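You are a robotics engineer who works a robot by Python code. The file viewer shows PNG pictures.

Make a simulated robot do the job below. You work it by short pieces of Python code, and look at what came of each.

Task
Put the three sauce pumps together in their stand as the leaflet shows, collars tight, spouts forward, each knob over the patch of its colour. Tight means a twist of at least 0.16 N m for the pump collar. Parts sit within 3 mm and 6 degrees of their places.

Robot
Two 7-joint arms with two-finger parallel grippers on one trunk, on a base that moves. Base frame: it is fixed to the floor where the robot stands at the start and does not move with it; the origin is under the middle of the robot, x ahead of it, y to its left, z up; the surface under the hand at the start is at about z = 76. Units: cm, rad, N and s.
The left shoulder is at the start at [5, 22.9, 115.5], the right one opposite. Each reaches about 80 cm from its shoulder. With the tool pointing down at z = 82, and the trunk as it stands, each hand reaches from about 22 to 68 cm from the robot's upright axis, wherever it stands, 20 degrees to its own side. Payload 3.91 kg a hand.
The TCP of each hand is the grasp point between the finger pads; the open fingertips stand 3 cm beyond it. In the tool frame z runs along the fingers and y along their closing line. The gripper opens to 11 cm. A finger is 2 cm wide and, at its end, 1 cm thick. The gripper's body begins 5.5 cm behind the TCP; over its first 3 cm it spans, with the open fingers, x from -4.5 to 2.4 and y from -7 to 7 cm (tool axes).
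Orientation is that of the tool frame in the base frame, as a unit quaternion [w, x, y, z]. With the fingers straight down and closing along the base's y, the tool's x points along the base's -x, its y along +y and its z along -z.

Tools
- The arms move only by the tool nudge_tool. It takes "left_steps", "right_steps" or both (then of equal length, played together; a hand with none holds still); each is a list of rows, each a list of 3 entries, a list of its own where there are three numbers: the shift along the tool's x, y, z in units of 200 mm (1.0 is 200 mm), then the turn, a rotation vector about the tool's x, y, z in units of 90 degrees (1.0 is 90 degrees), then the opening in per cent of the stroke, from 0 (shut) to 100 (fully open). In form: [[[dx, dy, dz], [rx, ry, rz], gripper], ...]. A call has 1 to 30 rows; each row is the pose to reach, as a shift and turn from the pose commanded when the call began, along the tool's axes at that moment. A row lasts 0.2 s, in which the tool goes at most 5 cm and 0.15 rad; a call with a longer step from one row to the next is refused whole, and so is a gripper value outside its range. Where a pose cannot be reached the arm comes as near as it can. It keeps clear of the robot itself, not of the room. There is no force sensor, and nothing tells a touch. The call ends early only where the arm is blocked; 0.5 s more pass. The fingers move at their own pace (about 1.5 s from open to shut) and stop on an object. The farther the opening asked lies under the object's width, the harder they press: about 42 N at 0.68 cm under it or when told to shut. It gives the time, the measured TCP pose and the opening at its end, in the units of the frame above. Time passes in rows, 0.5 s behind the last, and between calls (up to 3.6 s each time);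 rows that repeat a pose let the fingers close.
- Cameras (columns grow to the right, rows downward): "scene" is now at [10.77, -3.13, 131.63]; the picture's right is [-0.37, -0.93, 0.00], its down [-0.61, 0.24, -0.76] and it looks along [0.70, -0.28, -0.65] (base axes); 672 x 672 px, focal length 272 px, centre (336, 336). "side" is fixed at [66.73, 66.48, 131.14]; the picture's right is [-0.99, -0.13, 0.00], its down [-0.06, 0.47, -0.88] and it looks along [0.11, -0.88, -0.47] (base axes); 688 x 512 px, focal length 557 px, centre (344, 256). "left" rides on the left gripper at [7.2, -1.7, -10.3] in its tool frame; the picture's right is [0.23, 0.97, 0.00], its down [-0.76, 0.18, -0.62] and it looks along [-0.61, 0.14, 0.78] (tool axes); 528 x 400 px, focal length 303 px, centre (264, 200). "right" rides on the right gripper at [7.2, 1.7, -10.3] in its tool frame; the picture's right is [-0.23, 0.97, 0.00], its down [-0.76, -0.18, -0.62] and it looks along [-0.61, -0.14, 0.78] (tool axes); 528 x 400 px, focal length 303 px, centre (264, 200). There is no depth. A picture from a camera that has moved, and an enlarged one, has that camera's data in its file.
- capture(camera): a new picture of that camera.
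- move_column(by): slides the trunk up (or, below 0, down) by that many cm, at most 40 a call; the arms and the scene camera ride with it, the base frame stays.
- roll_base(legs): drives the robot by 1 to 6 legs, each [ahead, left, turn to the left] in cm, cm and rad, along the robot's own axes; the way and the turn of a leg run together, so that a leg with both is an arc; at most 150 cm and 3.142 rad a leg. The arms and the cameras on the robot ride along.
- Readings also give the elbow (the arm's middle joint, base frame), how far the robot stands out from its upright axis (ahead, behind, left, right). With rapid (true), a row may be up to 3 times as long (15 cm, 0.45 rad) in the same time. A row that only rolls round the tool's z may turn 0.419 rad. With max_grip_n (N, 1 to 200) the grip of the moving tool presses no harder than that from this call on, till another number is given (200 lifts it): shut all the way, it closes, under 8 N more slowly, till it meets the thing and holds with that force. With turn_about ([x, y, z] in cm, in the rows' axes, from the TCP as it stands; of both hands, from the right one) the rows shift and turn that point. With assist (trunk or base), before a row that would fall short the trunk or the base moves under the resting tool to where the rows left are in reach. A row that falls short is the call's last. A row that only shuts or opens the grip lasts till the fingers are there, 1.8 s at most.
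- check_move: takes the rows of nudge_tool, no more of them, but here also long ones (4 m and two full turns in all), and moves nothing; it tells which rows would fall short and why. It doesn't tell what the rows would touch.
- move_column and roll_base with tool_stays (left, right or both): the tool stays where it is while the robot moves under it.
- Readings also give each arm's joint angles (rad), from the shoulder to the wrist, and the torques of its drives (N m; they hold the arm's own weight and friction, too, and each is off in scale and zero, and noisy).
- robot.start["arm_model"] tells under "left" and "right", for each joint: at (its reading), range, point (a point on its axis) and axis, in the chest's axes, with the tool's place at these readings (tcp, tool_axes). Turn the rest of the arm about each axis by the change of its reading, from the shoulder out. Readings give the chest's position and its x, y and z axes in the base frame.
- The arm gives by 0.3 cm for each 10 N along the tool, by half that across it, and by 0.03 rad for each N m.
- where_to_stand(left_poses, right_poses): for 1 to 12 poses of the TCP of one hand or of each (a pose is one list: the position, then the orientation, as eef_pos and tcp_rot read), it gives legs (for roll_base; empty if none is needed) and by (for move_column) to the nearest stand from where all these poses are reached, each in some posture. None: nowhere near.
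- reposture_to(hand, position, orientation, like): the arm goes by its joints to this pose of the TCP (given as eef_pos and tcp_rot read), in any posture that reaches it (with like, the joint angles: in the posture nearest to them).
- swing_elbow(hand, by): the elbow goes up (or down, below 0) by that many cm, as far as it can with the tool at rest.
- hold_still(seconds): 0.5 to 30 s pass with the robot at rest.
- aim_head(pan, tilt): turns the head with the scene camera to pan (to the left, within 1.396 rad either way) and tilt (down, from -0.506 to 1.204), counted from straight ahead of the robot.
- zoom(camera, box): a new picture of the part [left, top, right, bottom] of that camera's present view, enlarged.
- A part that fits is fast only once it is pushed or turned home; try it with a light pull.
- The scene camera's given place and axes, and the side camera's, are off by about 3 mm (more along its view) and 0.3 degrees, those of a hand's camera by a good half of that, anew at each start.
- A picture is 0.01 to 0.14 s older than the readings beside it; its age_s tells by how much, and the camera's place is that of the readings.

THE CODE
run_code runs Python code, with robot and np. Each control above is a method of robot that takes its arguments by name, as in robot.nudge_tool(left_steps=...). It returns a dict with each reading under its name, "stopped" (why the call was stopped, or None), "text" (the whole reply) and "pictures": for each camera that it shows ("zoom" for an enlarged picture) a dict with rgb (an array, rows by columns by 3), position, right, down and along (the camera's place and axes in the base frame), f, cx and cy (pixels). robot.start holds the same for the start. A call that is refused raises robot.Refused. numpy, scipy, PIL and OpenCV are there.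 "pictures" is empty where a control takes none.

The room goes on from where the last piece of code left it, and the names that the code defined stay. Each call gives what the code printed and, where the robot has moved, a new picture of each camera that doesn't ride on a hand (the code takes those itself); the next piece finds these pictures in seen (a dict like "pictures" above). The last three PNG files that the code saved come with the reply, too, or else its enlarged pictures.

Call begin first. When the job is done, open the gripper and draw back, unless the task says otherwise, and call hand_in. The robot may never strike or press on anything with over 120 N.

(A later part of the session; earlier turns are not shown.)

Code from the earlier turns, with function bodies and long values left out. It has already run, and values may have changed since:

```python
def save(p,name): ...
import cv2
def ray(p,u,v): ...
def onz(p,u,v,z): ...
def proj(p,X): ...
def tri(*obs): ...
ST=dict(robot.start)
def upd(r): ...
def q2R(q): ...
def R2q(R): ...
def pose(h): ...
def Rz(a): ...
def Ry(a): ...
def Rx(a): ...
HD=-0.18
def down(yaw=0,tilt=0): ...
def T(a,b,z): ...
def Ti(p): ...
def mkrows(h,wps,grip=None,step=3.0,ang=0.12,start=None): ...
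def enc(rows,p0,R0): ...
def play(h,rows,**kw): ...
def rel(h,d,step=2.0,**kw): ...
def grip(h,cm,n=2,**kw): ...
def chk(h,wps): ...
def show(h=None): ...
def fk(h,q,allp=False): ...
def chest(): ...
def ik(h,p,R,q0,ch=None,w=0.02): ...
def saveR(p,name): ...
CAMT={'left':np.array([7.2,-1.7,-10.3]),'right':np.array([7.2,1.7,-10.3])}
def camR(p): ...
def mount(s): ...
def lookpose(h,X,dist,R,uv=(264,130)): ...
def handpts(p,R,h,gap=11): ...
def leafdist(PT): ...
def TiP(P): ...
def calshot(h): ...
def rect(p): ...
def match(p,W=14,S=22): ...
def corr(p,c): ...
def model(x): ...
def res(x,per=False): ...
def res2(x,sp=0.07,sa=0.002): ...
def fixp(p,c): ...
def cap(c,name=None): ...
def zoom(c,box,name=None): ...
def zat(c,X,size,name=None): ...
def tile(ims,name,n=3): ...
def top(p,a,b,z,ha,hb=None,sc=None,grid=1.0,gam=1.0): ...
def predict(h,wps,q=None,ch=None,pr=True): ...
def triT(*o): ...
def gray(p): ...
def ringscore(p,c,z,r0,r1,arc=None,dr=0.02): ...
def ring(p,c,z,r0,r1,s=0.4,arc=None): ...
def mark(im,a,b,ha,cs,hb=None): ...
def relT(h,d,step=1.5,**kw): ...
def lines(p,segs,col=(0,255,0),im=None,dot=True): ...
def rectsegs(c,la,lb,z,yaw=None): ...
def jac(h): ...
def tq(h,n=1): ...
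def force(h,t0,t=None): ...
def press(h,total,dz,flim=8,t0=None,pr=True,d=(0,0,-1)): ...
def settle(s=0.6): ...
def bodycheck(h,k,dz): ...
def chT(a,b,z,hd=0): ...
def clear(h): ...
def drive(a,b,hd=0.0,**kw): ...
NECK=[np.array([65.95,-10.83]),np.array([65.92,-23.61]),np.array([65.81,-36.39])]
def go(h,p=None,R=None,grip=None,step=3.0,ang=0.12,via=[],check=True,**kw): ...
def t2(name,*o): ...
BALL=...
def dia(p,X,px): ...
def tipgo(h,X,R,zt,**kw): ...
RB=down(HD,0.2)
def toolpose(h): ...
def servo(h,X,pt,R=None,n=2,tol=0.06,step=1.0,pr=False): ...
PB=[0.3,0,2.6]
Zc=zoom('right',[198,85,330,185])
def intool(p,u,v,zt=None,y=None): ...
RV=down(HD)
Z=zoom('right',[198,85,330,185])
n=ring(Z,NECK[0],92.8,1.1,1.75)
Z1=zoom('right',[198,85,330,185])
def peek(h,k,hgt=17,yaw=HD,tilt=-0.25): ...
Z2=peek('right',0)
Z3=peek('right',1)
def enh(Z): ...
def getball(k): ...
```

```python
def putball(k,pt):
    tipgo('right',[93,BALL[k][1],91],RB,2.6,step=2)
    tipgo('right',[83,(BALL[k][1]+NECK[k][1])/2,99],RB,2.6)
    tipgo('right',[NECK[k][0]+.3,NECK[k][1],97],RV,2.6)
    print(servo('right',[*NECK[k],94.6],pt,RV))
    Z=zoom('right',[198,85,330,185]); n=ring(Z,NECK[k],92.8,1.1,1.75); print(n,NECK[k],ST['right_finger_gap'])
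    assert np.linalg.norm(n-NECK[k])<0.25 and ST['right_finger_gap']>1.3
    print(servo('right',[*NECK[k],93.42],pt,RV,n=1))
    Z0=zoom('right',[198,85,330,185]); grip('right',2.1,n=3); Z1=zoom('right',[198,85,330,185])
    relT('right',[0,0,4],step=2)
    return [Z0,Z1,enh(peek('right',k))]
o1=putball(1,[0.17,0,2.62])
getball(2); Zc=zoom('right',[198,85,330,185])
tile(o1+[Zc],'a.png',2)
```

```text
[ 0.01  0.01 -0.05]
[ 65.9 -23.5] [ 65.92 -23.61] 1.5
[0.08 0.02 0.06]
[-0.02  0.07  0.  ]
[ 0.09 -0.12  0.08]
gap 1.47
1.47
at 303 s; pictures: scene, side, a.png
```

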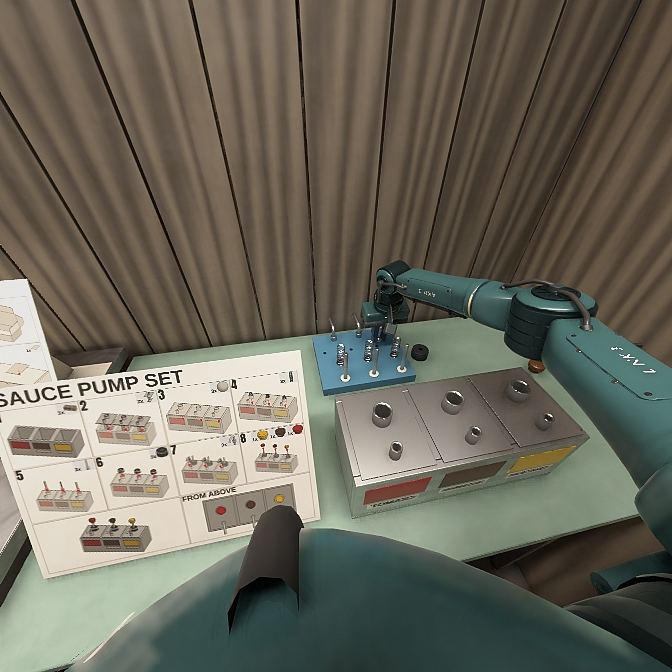

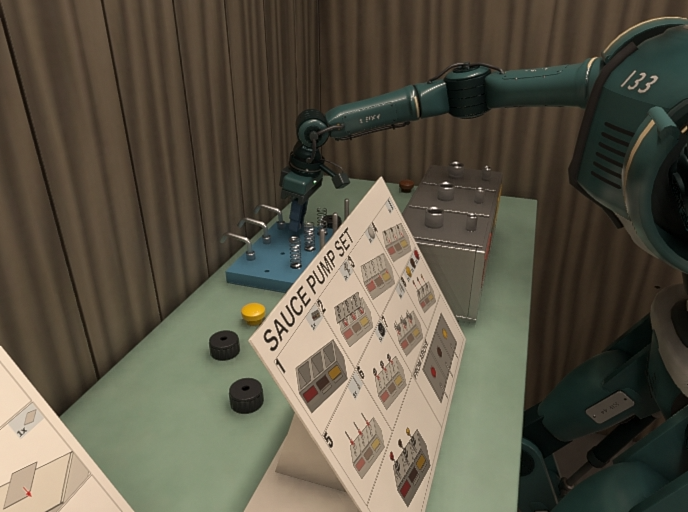

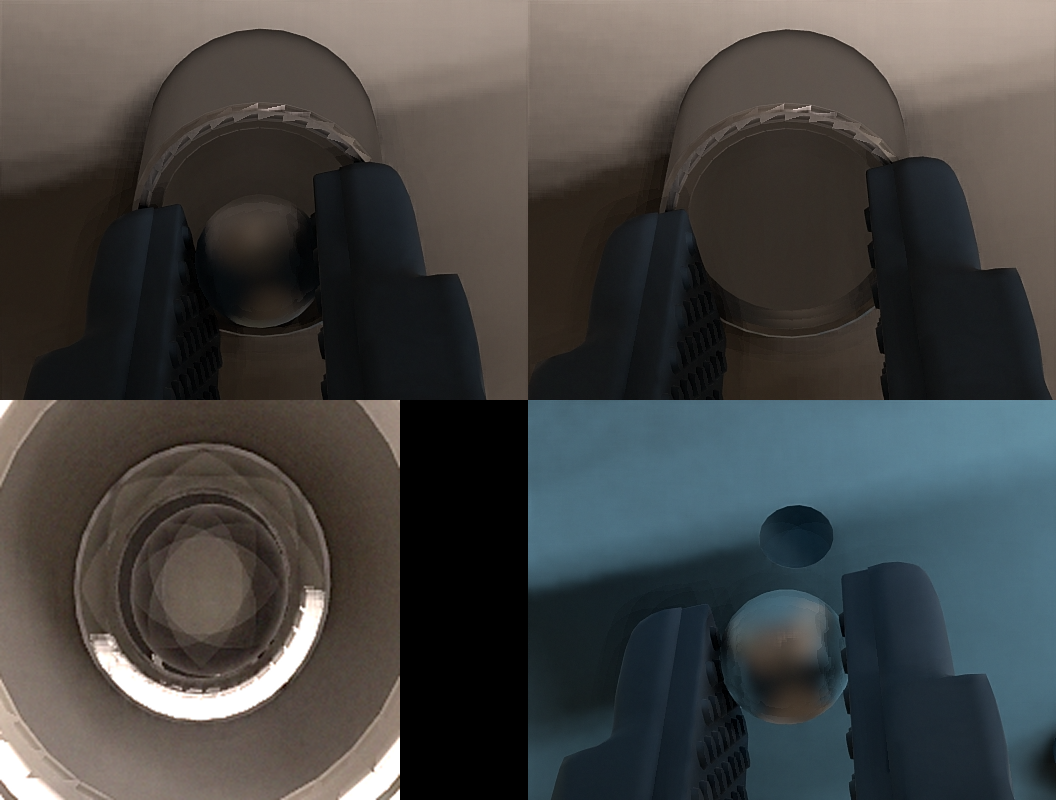

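```python
o2=putball(2,[0.22,0,2.62]); tile(o2,'a.png')
SPR=[np.array([91.46,-9.55]),np.array([91.47,-17.03]),np.array([91.5,-24.53])]
go('right',T(84,-14,100),RV,grip=33)
tipgo('right',[*SPR[0],90],RV,3); clear('right')
print(servo('right',[*SPR[0],85.5],[0,0,3],RV))
Z=zoom('right',[198,60,330,160]); n=ring(Z,SPR[0],84.0,0.8,1.15,s=0.25); print(n)
tile([Z,mark(top(Z,*SPR[0],84.0,2),*SPR[0],2,[(n,1.03)])],'b.png'); zat('side',T(*SPR[0],82),16,'c.png');
```

```text
[0.01 0.01 0.03]
[ 65.63 -36.34] [ 65.81 -36.39] 1.47
[ 0.11  0.03 -0.01]
leaflet room: arm 15.5 hand 11.4
[-0.05 -0.01 -0.09]
[91.46 -9.49]
at 319 s; pictures: scene, side, a.png, b.png, c.png
```

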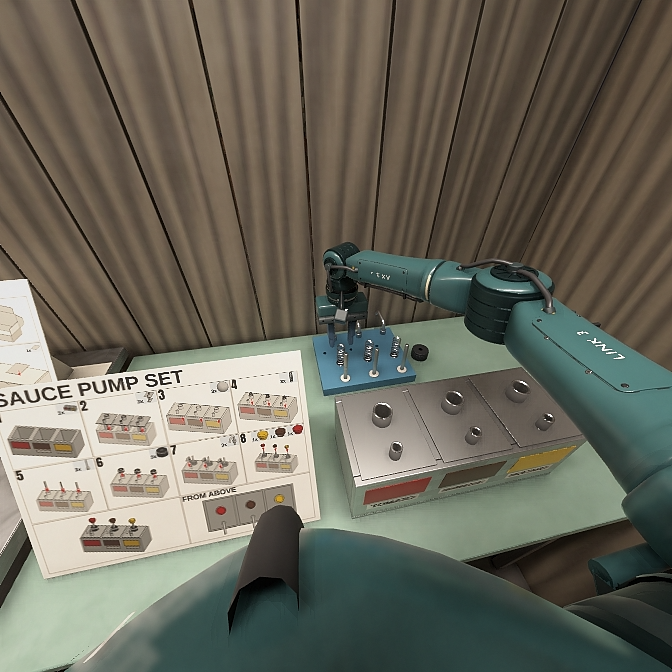

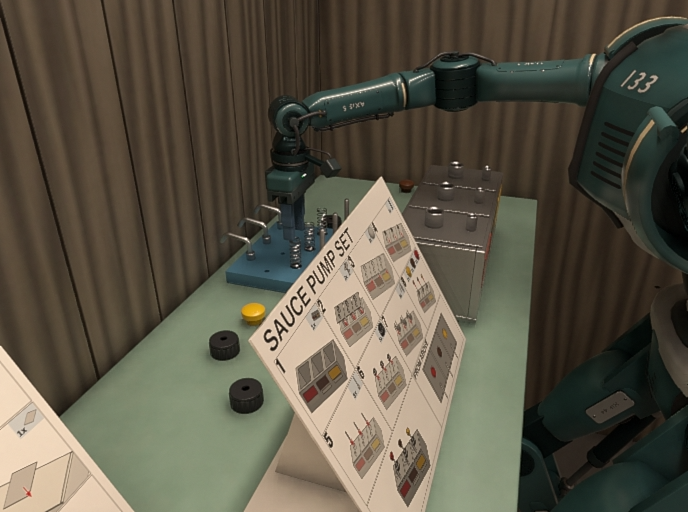

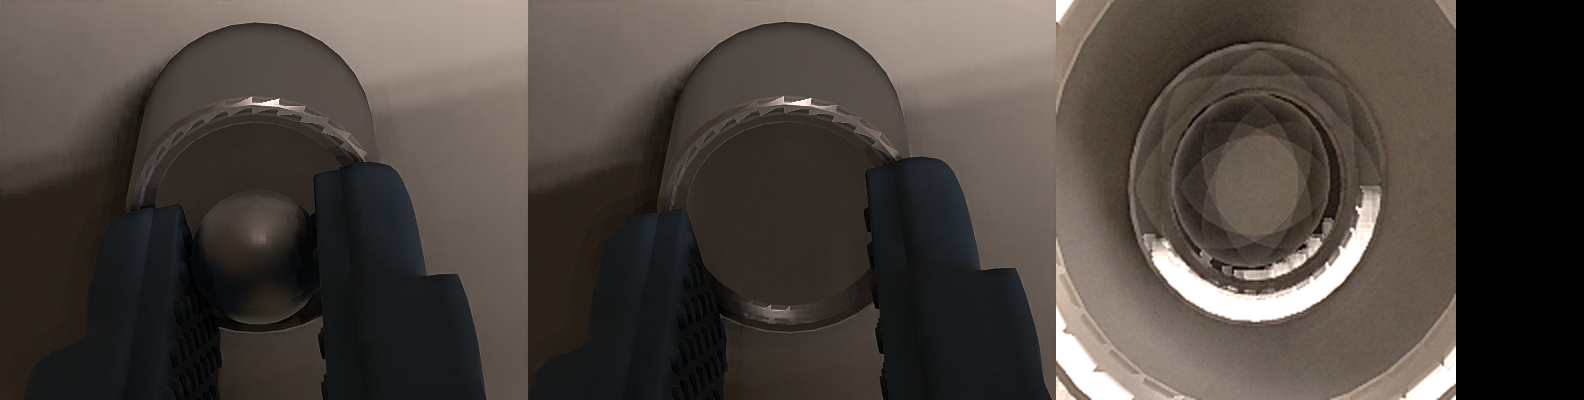

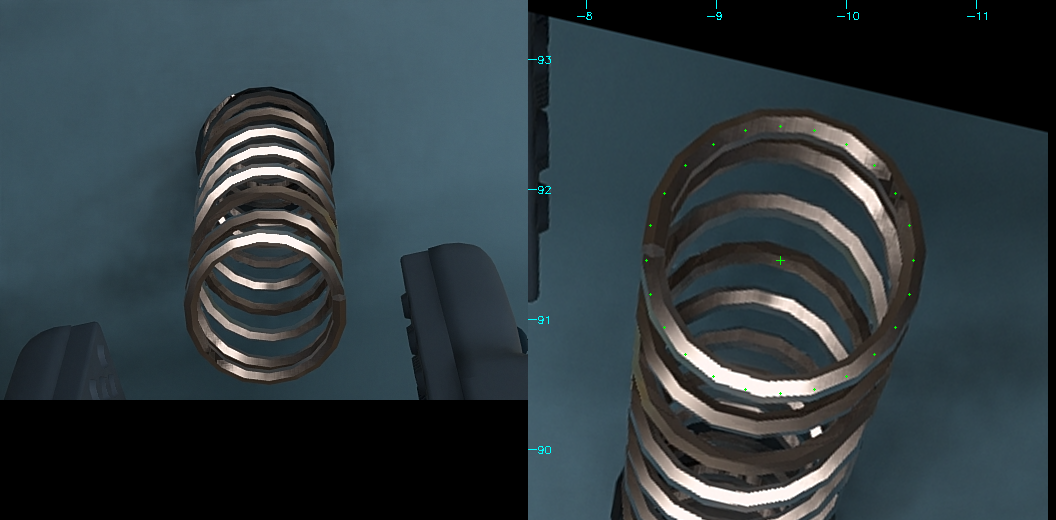

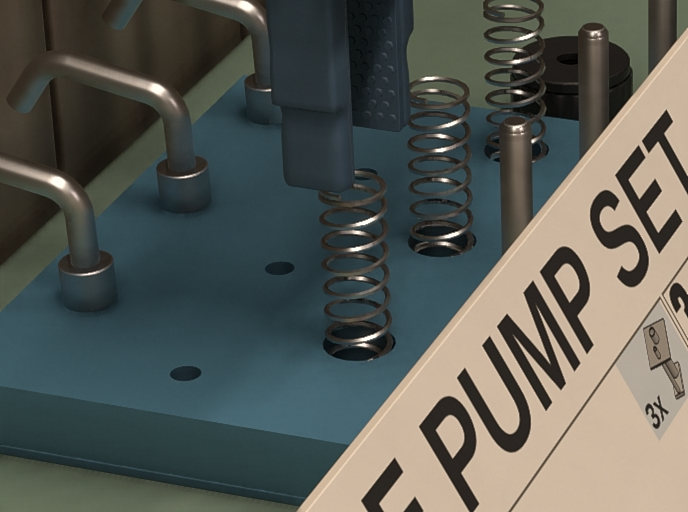

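```python
print(servo('right',[91.5,-9.53,82.4],[0,0,3],RV,n=2,tol=0.08))
Za=zoom('right',[198,85,330,185])
print(grip('right',0,n=3,max_grip_n=10)); Zb=zoom('right',[198,85,330,185])
relT('right',[0,0,4.5],step=0.7); settle(); Zc=zoom('right',[198,85,330,185]); print(ST['right_finger_gap']); show('right')
tile([Za,Zb,Zc],'a.png'); S=zat('side',T(*SPR[0],85),18,'c.png')
```

```text
[-0.01 -0.01 -0.05]
2.14
2.14
right p [ 88.43 -25.82  89.93] T [91.62 -9.57 89.93] yaw -0.180 z-axis [-0.  0. -1.] gap 2.14 q [1.503, 0.248, -1.649, 0.86, -1.557, 1.457, -2.524] elbow T [ 66.06 -25.32 112.21]
base [30.93, -2.42, -0.169] chest [30.59, -2.3, 114.62] out [65.7, 29.5, 49.6, 35.0] t 324.3
at 324 s; pictures: scene, side, a.png, c.png
```

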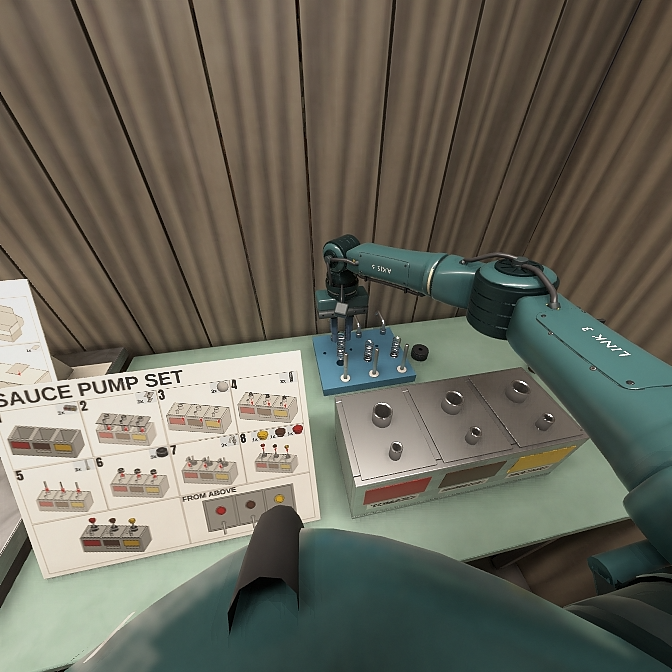

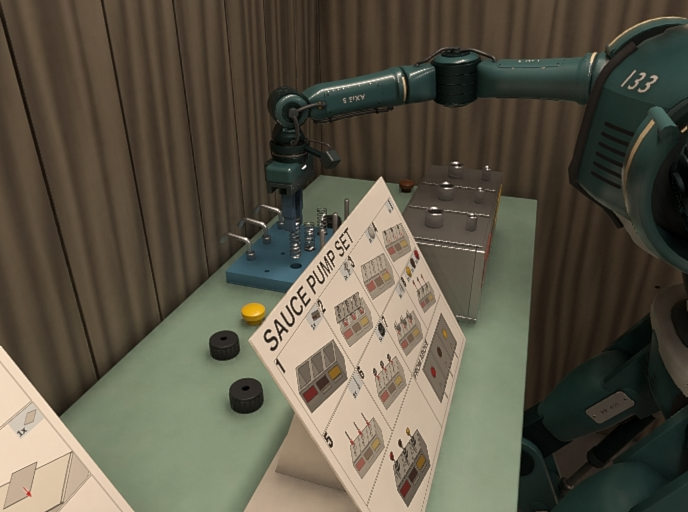

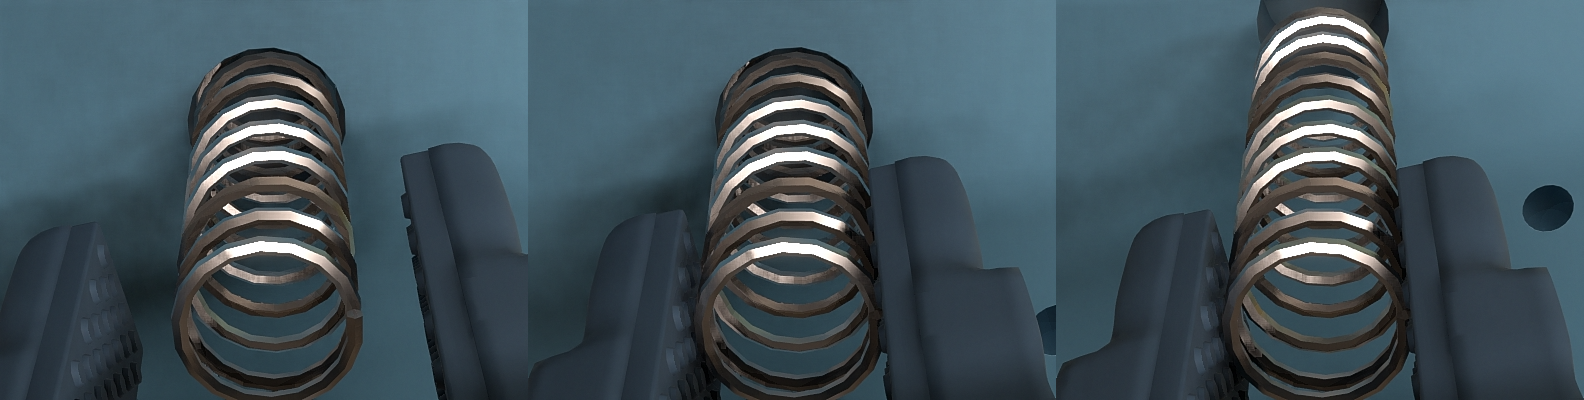

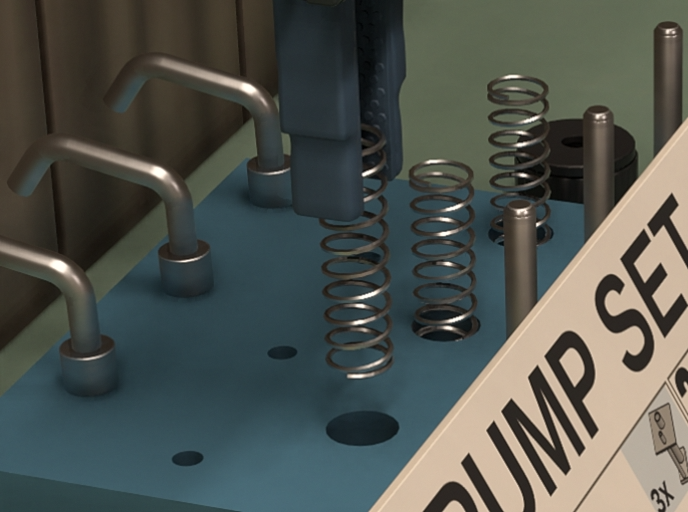

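```python
def circ(p,c,z,r,im=None,col=(0,255,0)):
    im=(p['rgb'].astype(np.uint8).copy() if im is None else im)
    for t in np.linspace(0,2*np.pi,24,endpoint=False):
        u,v=proj(p,T(c[0]+r*np.cos(t),c[1]+r*np.sin(t),z)); cv2.circle(im,(int(u),int(v)),1,col,-1)
    return im
def overneck(k,L,b0,z=93.3):
    p,R=pose('right'); go('right',[p[0],p[1],96+L],RV,step=2.5)
    go('right',T(*NECK[k],96+L),RV,step=2.5)
    print(servo('right',[*NECK[k],z],[0,0,L],RV,n=3,tol=0.07)); settle()
    Z=zat('right',T(*NECK[k],92.8),6); n=ring(Z,NECK[k],92.8,1.25,1.75,s=0.25,arc=(np.pi*.45,np.pi*1.55)); tp,tR=Z['tool']; print('neck',n,'end',Ti(tp+tR@[0,0,L]))
    tile([Z,mark(top(Z,*NECK[k],92.8,2.2),*NECK[k],2.2,[(n,1.6),(n,1.08)])],'a.png'); tile([zat('side',T(*NECK[k],94),10),zat('scene',T(*NECK[k],94),10)],'b.png')
    return Z
Z=overneck(0,9.0,SPR[0][1])
```

```text
[ 0.07  0.02 -0.01]
neck [ 66.02 -10.8 ] end [ 66.02 -10.81  93.28]
at 332 s; pictures: scene, side, a.png, b.png
```

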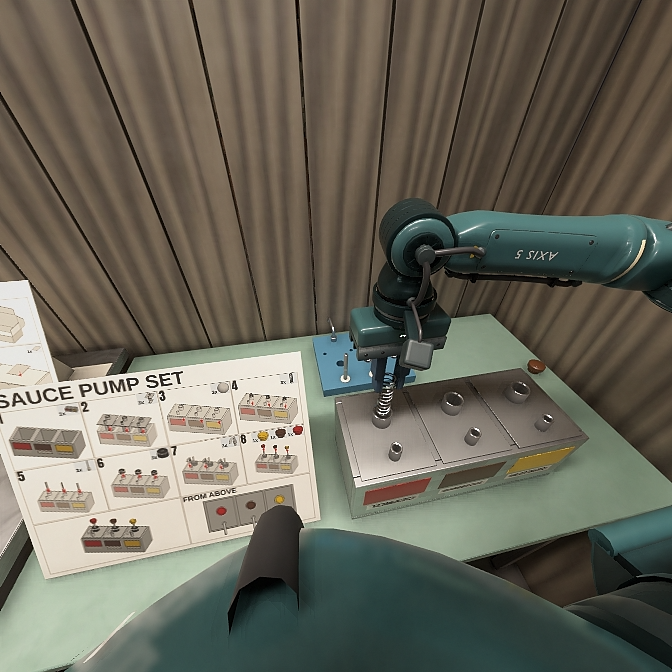

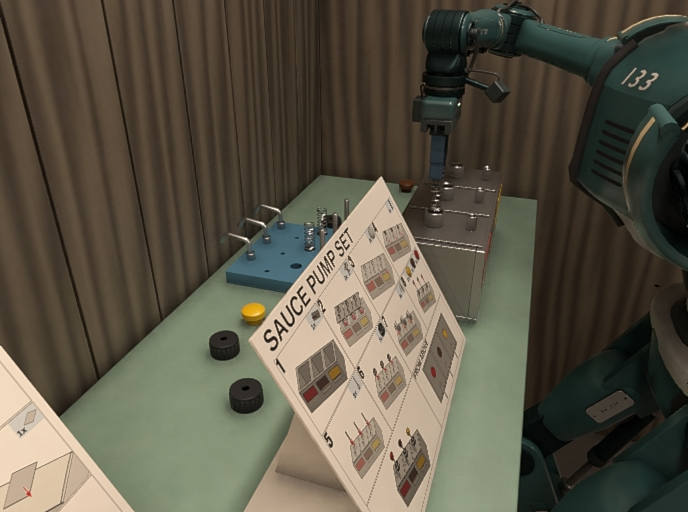

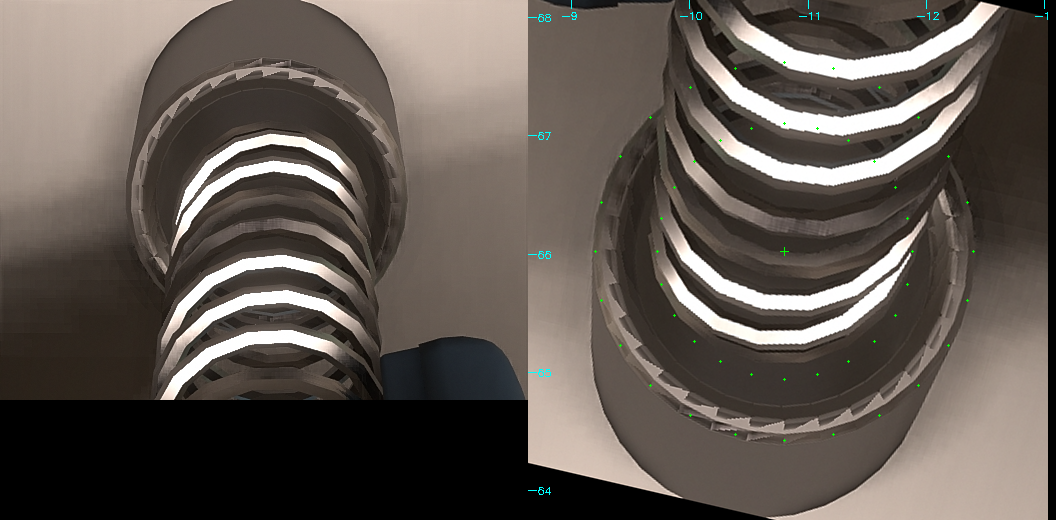

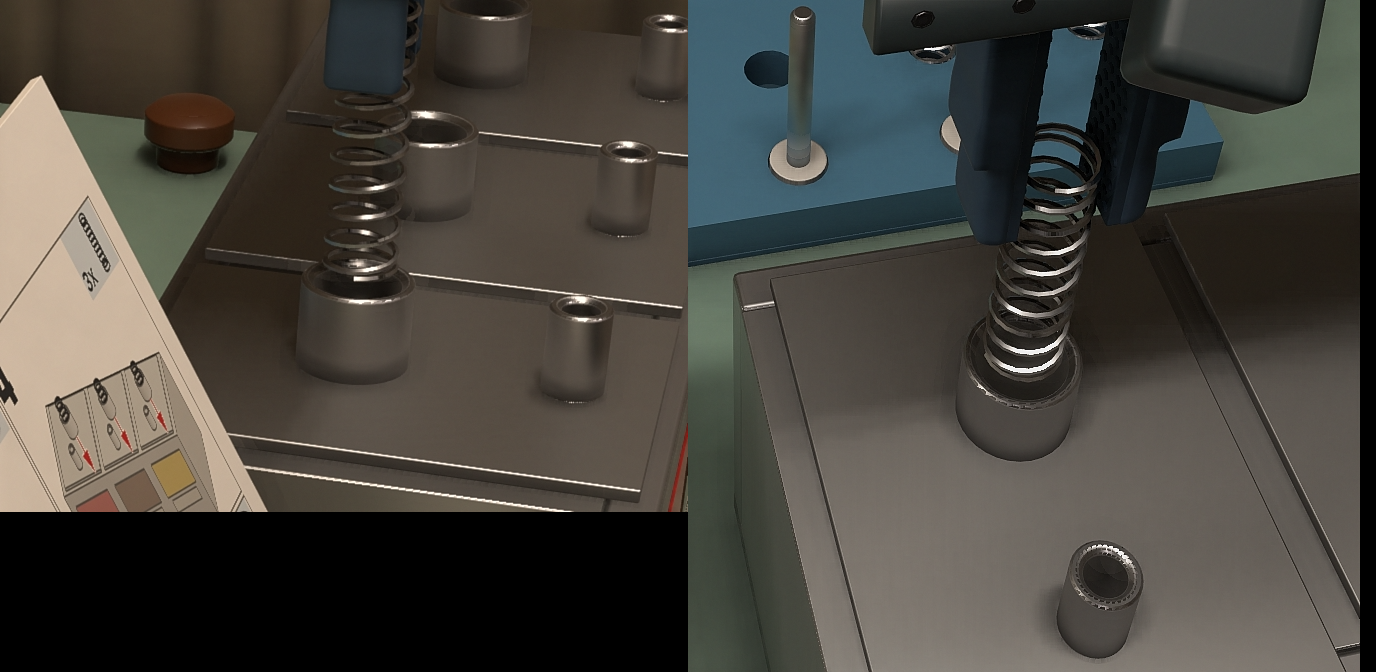

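```python
def dropspring(k):
    t0=tq('right',2); d,F=press('right',2.0,1.0,flim=6,t0=t0); assert d>1.9 and F[2]<6
    relT('right',[0,0,-4.1],step=0.8); print(Ti(pose('right')[0]),force('right',t0))
    Z0=zoom('right',[198,85,330,185]); grip('right',2.9,n=3); Z1=zoom('right',[198,85,330,185])
    relT('right',[0,0,4],step=2); Z2=peek('right',k)
    return [Z0,Z1,255*(Z2['rgb']/255.)**.6]
o=dropspring(0); tile(o,'a.png')
```

```text
1.00 [ 66.   -10.76 101.33] [ 0.35 -0.29  1.24  0.01  0.16  0.01]
2.00 [ 65.95 -10.73 100.24] [ 0.85  0.88  0.8  -0.2   0.2  -0.01]
[ 65.88 -10.69  95.95] [ 3.58  1.64  0.19 -0.32  0.7   0.03]
at 338 s; pictures: scene, side, a.png
```

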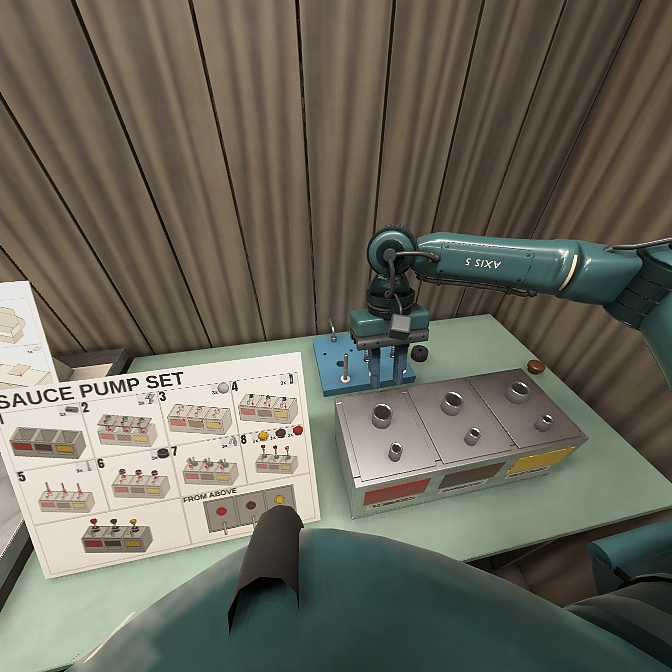

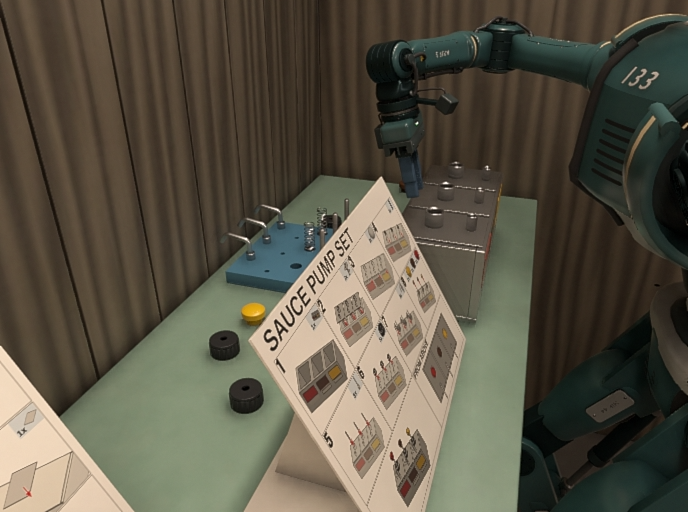

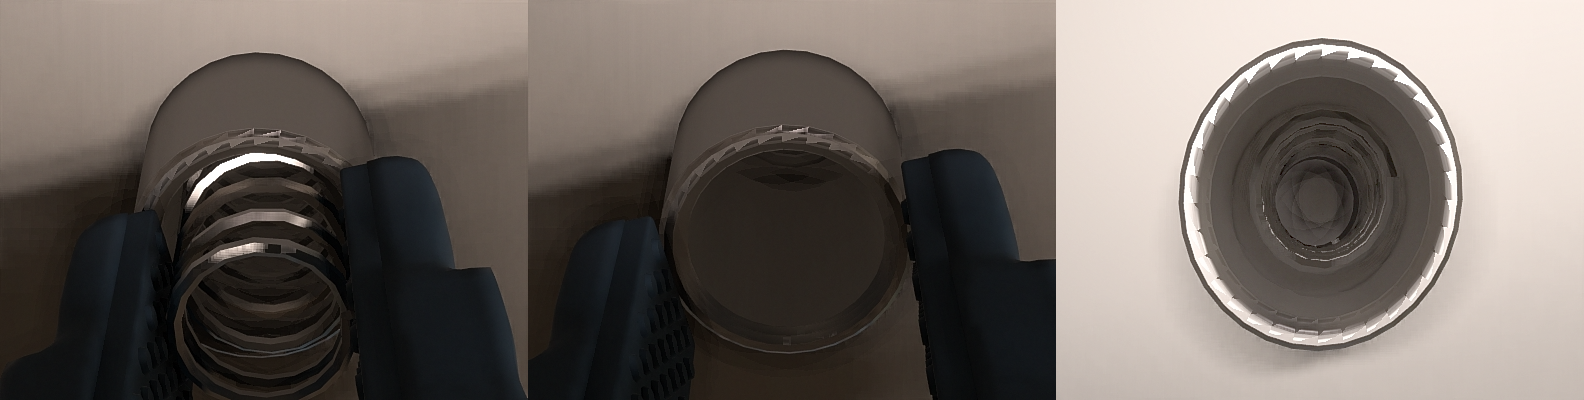

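```python
def getspring(k):
    go('right',T(84,SPR[k][1],100),RV,grip=33)
    tipgo('right',[*SPR[k],89],RV,3)
    print(servo('right',[*SPR[k],85.5],[0,0,3],RV))
    Z=zoom('right',[198,60,330,160]); n=ring(Z,SPR[k],84.0,0.8,1.15,s=0.25); print(n)
    print(servo('right',[SPR[k][0]+.03,SPR[k][1],82.4],[0,0,3],RV,n=2,tol=0.08))
    print('gap',grip('right',0,n=3,max_grip_n=10))
    relT('right',[0,0,4.5],step=0.7); Zc=zoom('right',[198,85,330,185]); print(ST['right_finger_gap']); assert ST['right_finger_gap']>2
    return Zc
Zc=getspring(1); Z=overneck(1,9.0,0); save(Zc,'c.png')
```

```text
[0.04 0.04 0.03]
[ 91.44 -16.97]
[-0.03  0.04  0.  ]
gap 2.16
2.16
[ 0.04 -0.02 -0.09]
neck [ 65.88 -23.55] end [ 65.96 -23.63  93.21]
at 355 s; pictures: scene, side, a.png, b.png, c.png
```

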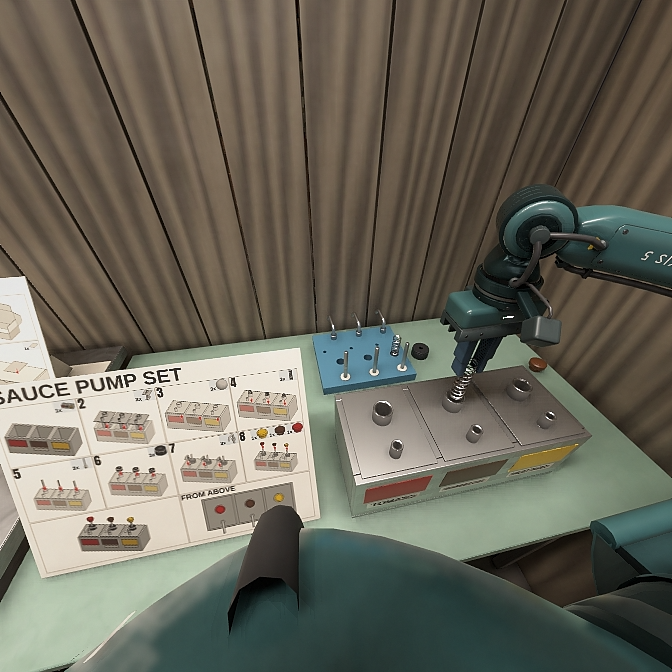

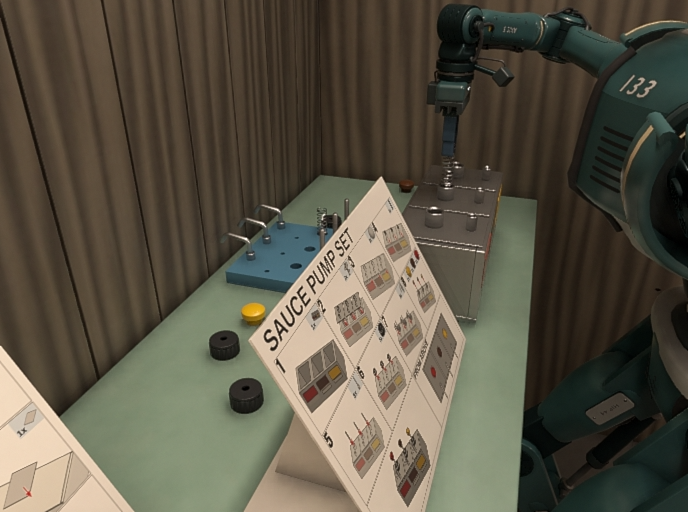

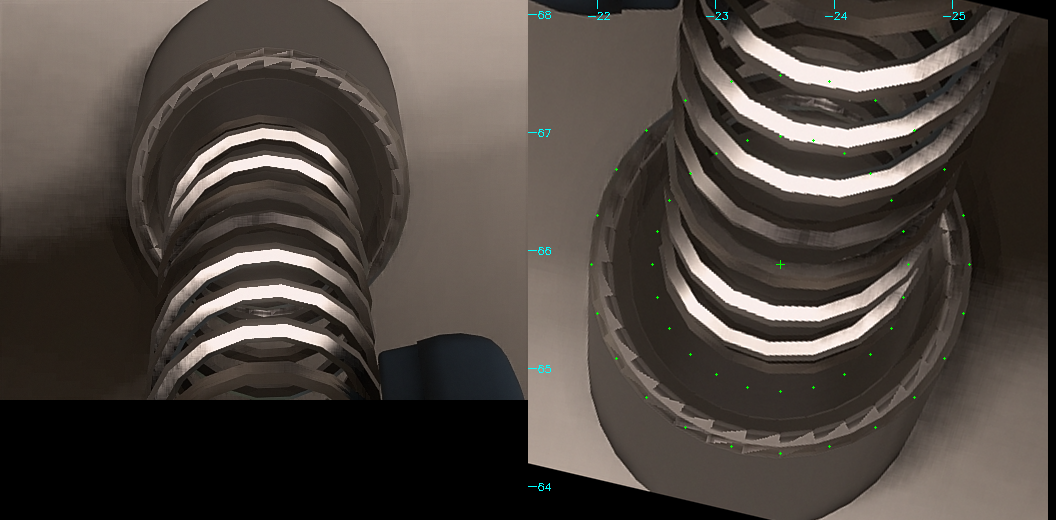

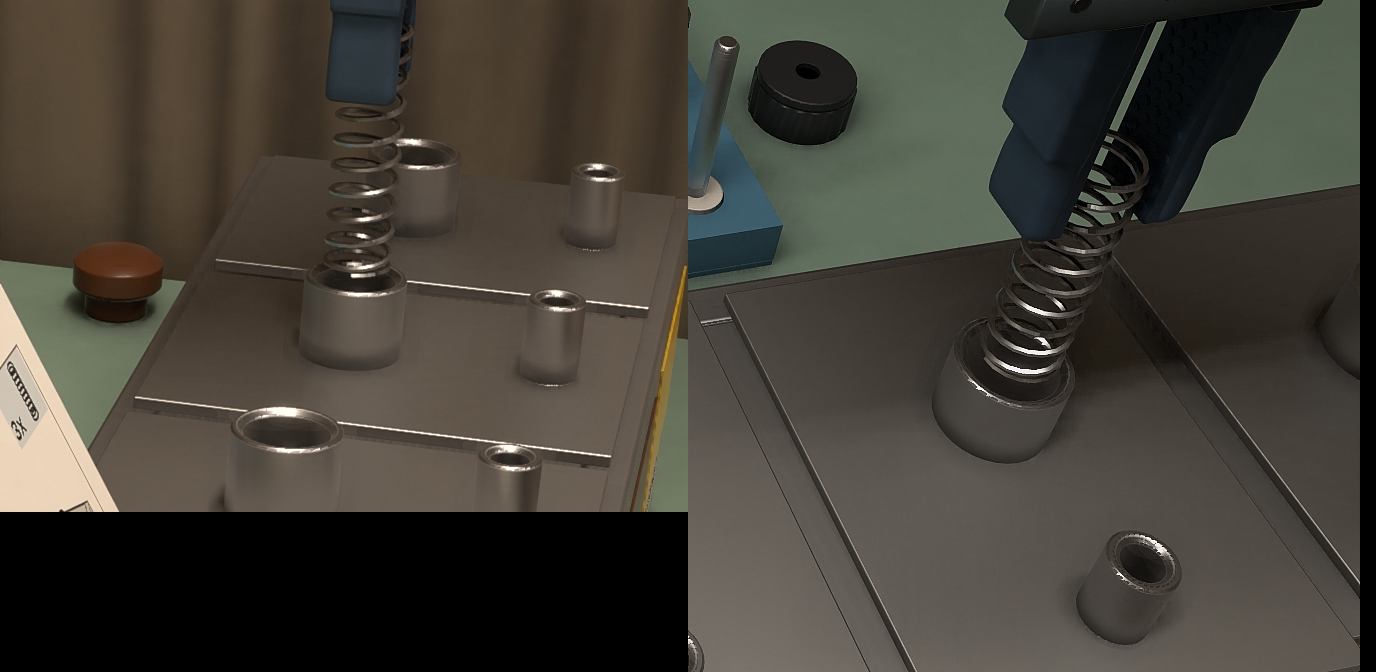

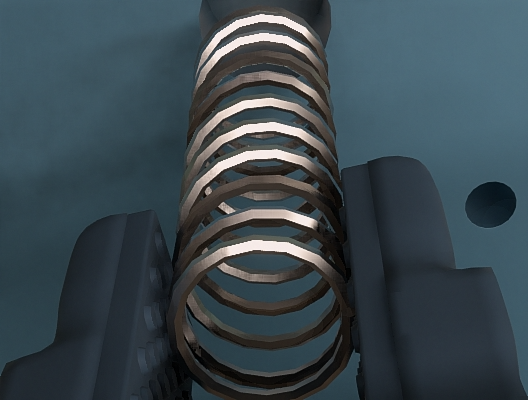

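```python
relT('right',[-0.03,0.06,0.1]); o=dropspring(1)
Zc=getspring(2); Z=overneck(2,9.0,0); tile(o,'c.png')
```

```text
1.00 [ 65.96 -23.63 101.49] [-0.47 -0.56  1.74  0.06  0.07 -0.03]
2.00 [ 65.9  -23.57 100.46] [ 1.48  0.83  1.26 -0.18  0.35 -0.07]
[ 66.05 -23.38  96.13] [ 5.35  2.42  1.93 -0.48  1.14 -0.01]
[ 0.04  0.12 -0.02]
[ 91.5  -24.38]
[ 0.12 -0.01  0.07]
gap 2.12
2.12
[-0.01  0.05  0.09]
neck [ 65.79 -36.31] end [ 65.81 -36.34  93.4 ]
at 380 s; pictures: scene, side, a.png, b.png, c.png
```

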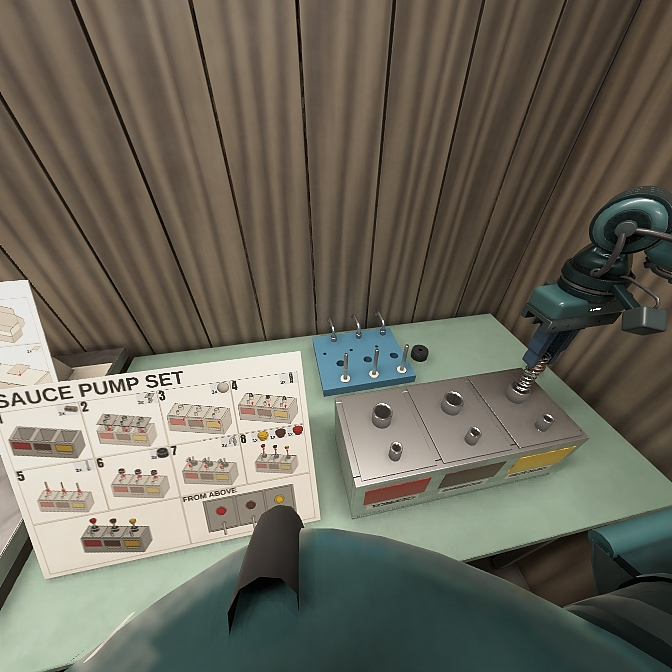

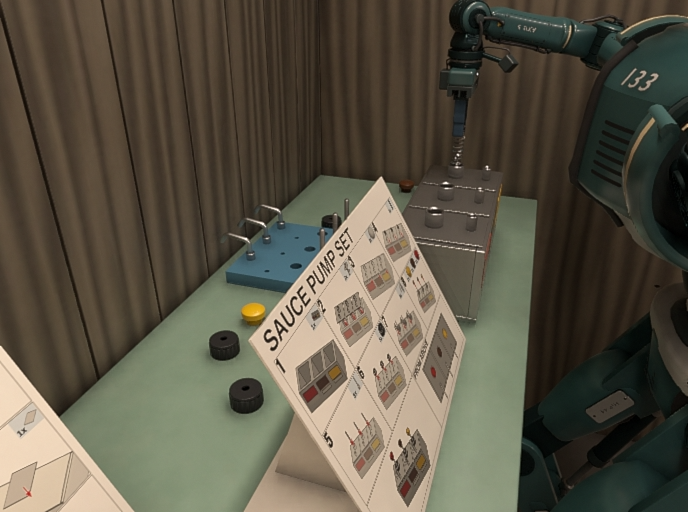

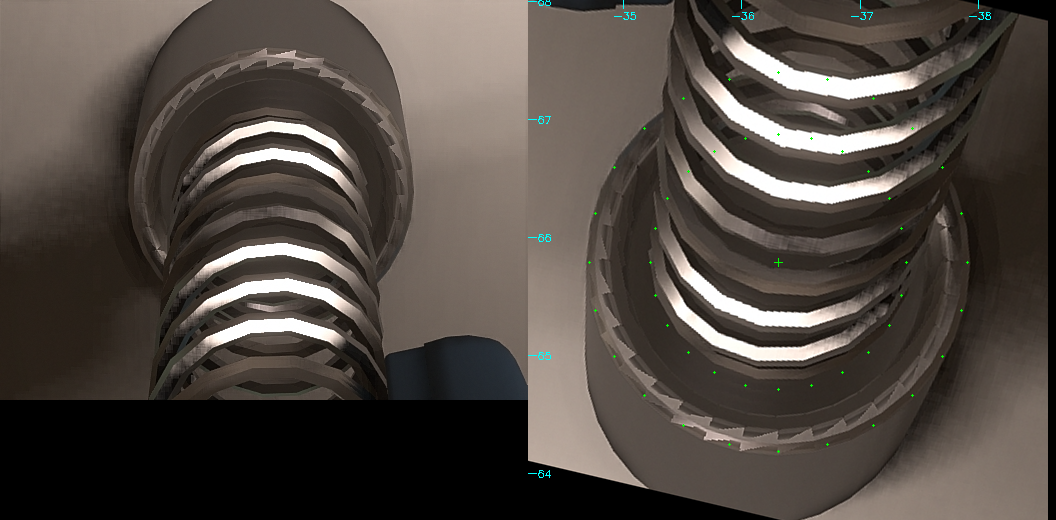

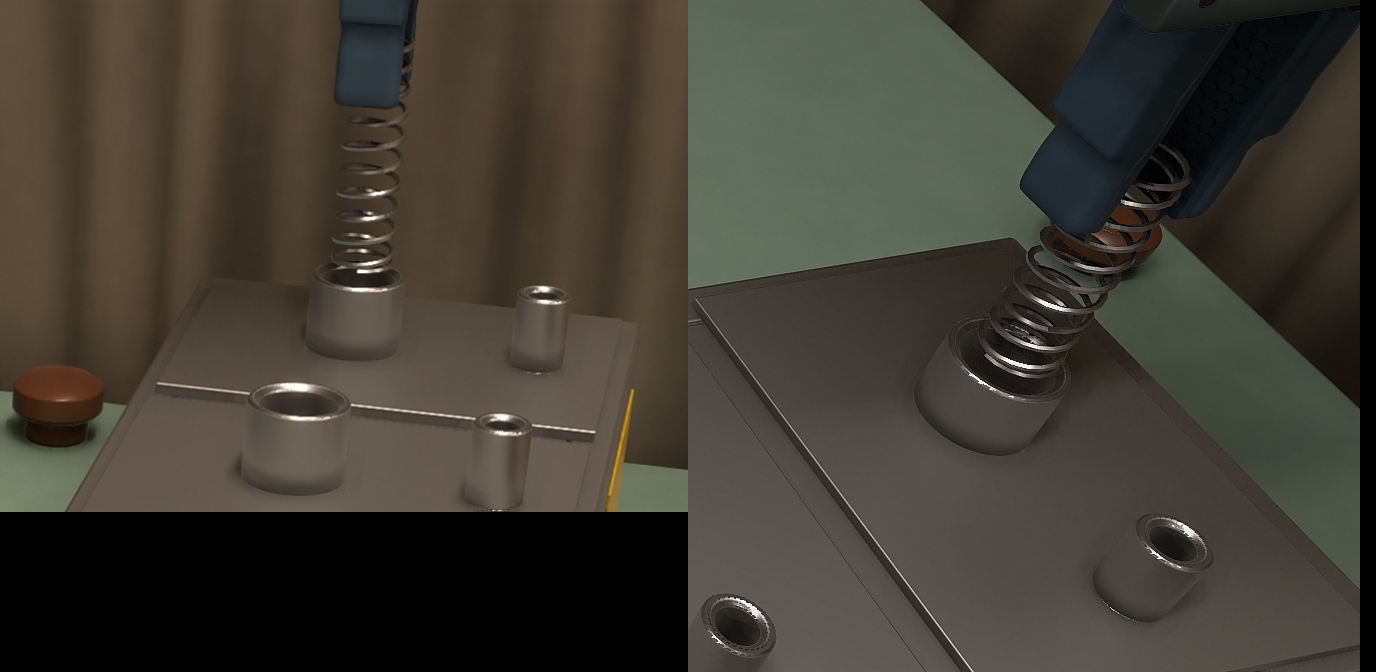

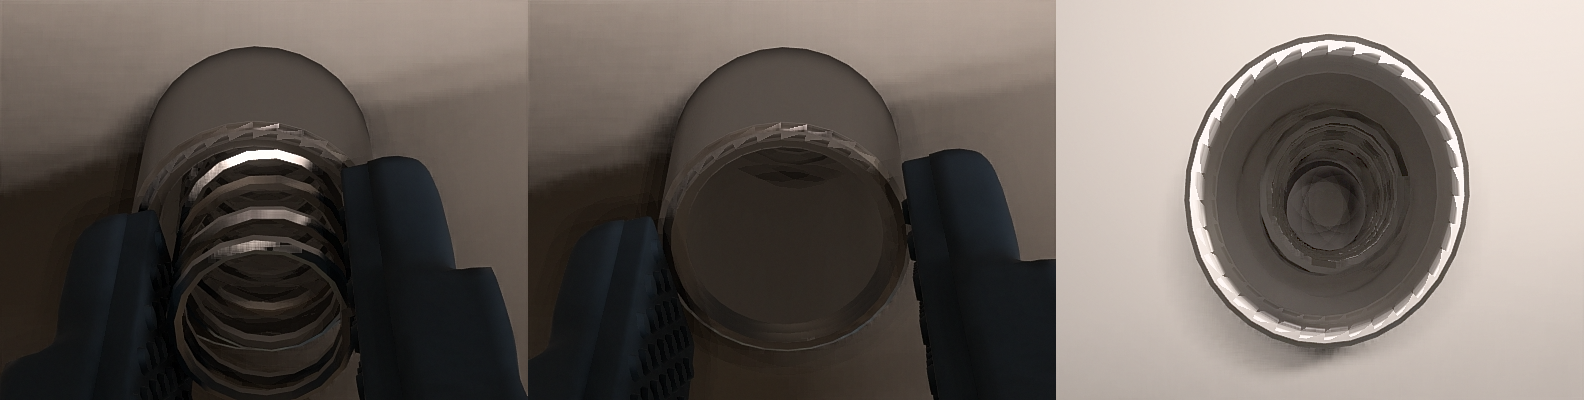

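```python
o=dropspring(2)
ROD=[np.array([85.95,-9.54]),np.array([85.97,-17.03]),np.array([86.0,-24.54])]
def getrod(k):
    go('right',T(82,ROD[k][1],106),RV,grip=24)
    tipgo('right',[*ROD[k],92],RV,3)
    print(servo('right',[*ROD[k],88.3],[0,0,3],RV))
    Z=zoom('right',[198,60,330,160]); n=ring(Z,ROD[k],87.1,0.25,0.55,s=0.25); print('rod top',n)
    print(servo('right',[*ROD[k],84.1],[0,0,3],RV,n=2,tol=0.08))
    Za=zoom('right',[198,85,330,185]); print('gap',grip('right',0,n=3,max_grip_n=20))
    relT('right',[0,0,4.5],step=0.7); Zc=zoom('right',[198,60,330,160]); print(ST['right_finger_gap'],Ti(pose('right')[0])); assert ST['right_finger_gap']>0.7
    return [Z,Za,Zc]
o2=getrod(2); tile(o+o2,'a.png'); zat('side',T(*ROD[2],86),18,'c.png');
```

```text
1.00 [ 65.78 -36.4  101.36] [-1.82 -0.66 -0.84  0.08 -0.45  0.05]
2.00 [ 65.84 -36.24 100.43] [ 2.55 -0.12  1.21  0.03  0.59  0.  ]
[ 65.91 -36.28  96.2 ] [ 5.94  0.82  0.49 -0.16  1.22  0.02]
[ 0.09 -0.1   0.04]
rod top [ 86.1  -24.55]
[-0.01 -0.06 -0.01]
gap 0.9
0.9 [ 85.93 -24.29  91.58]
at 396 s; pictures: scene, side, a.png, c.png
```

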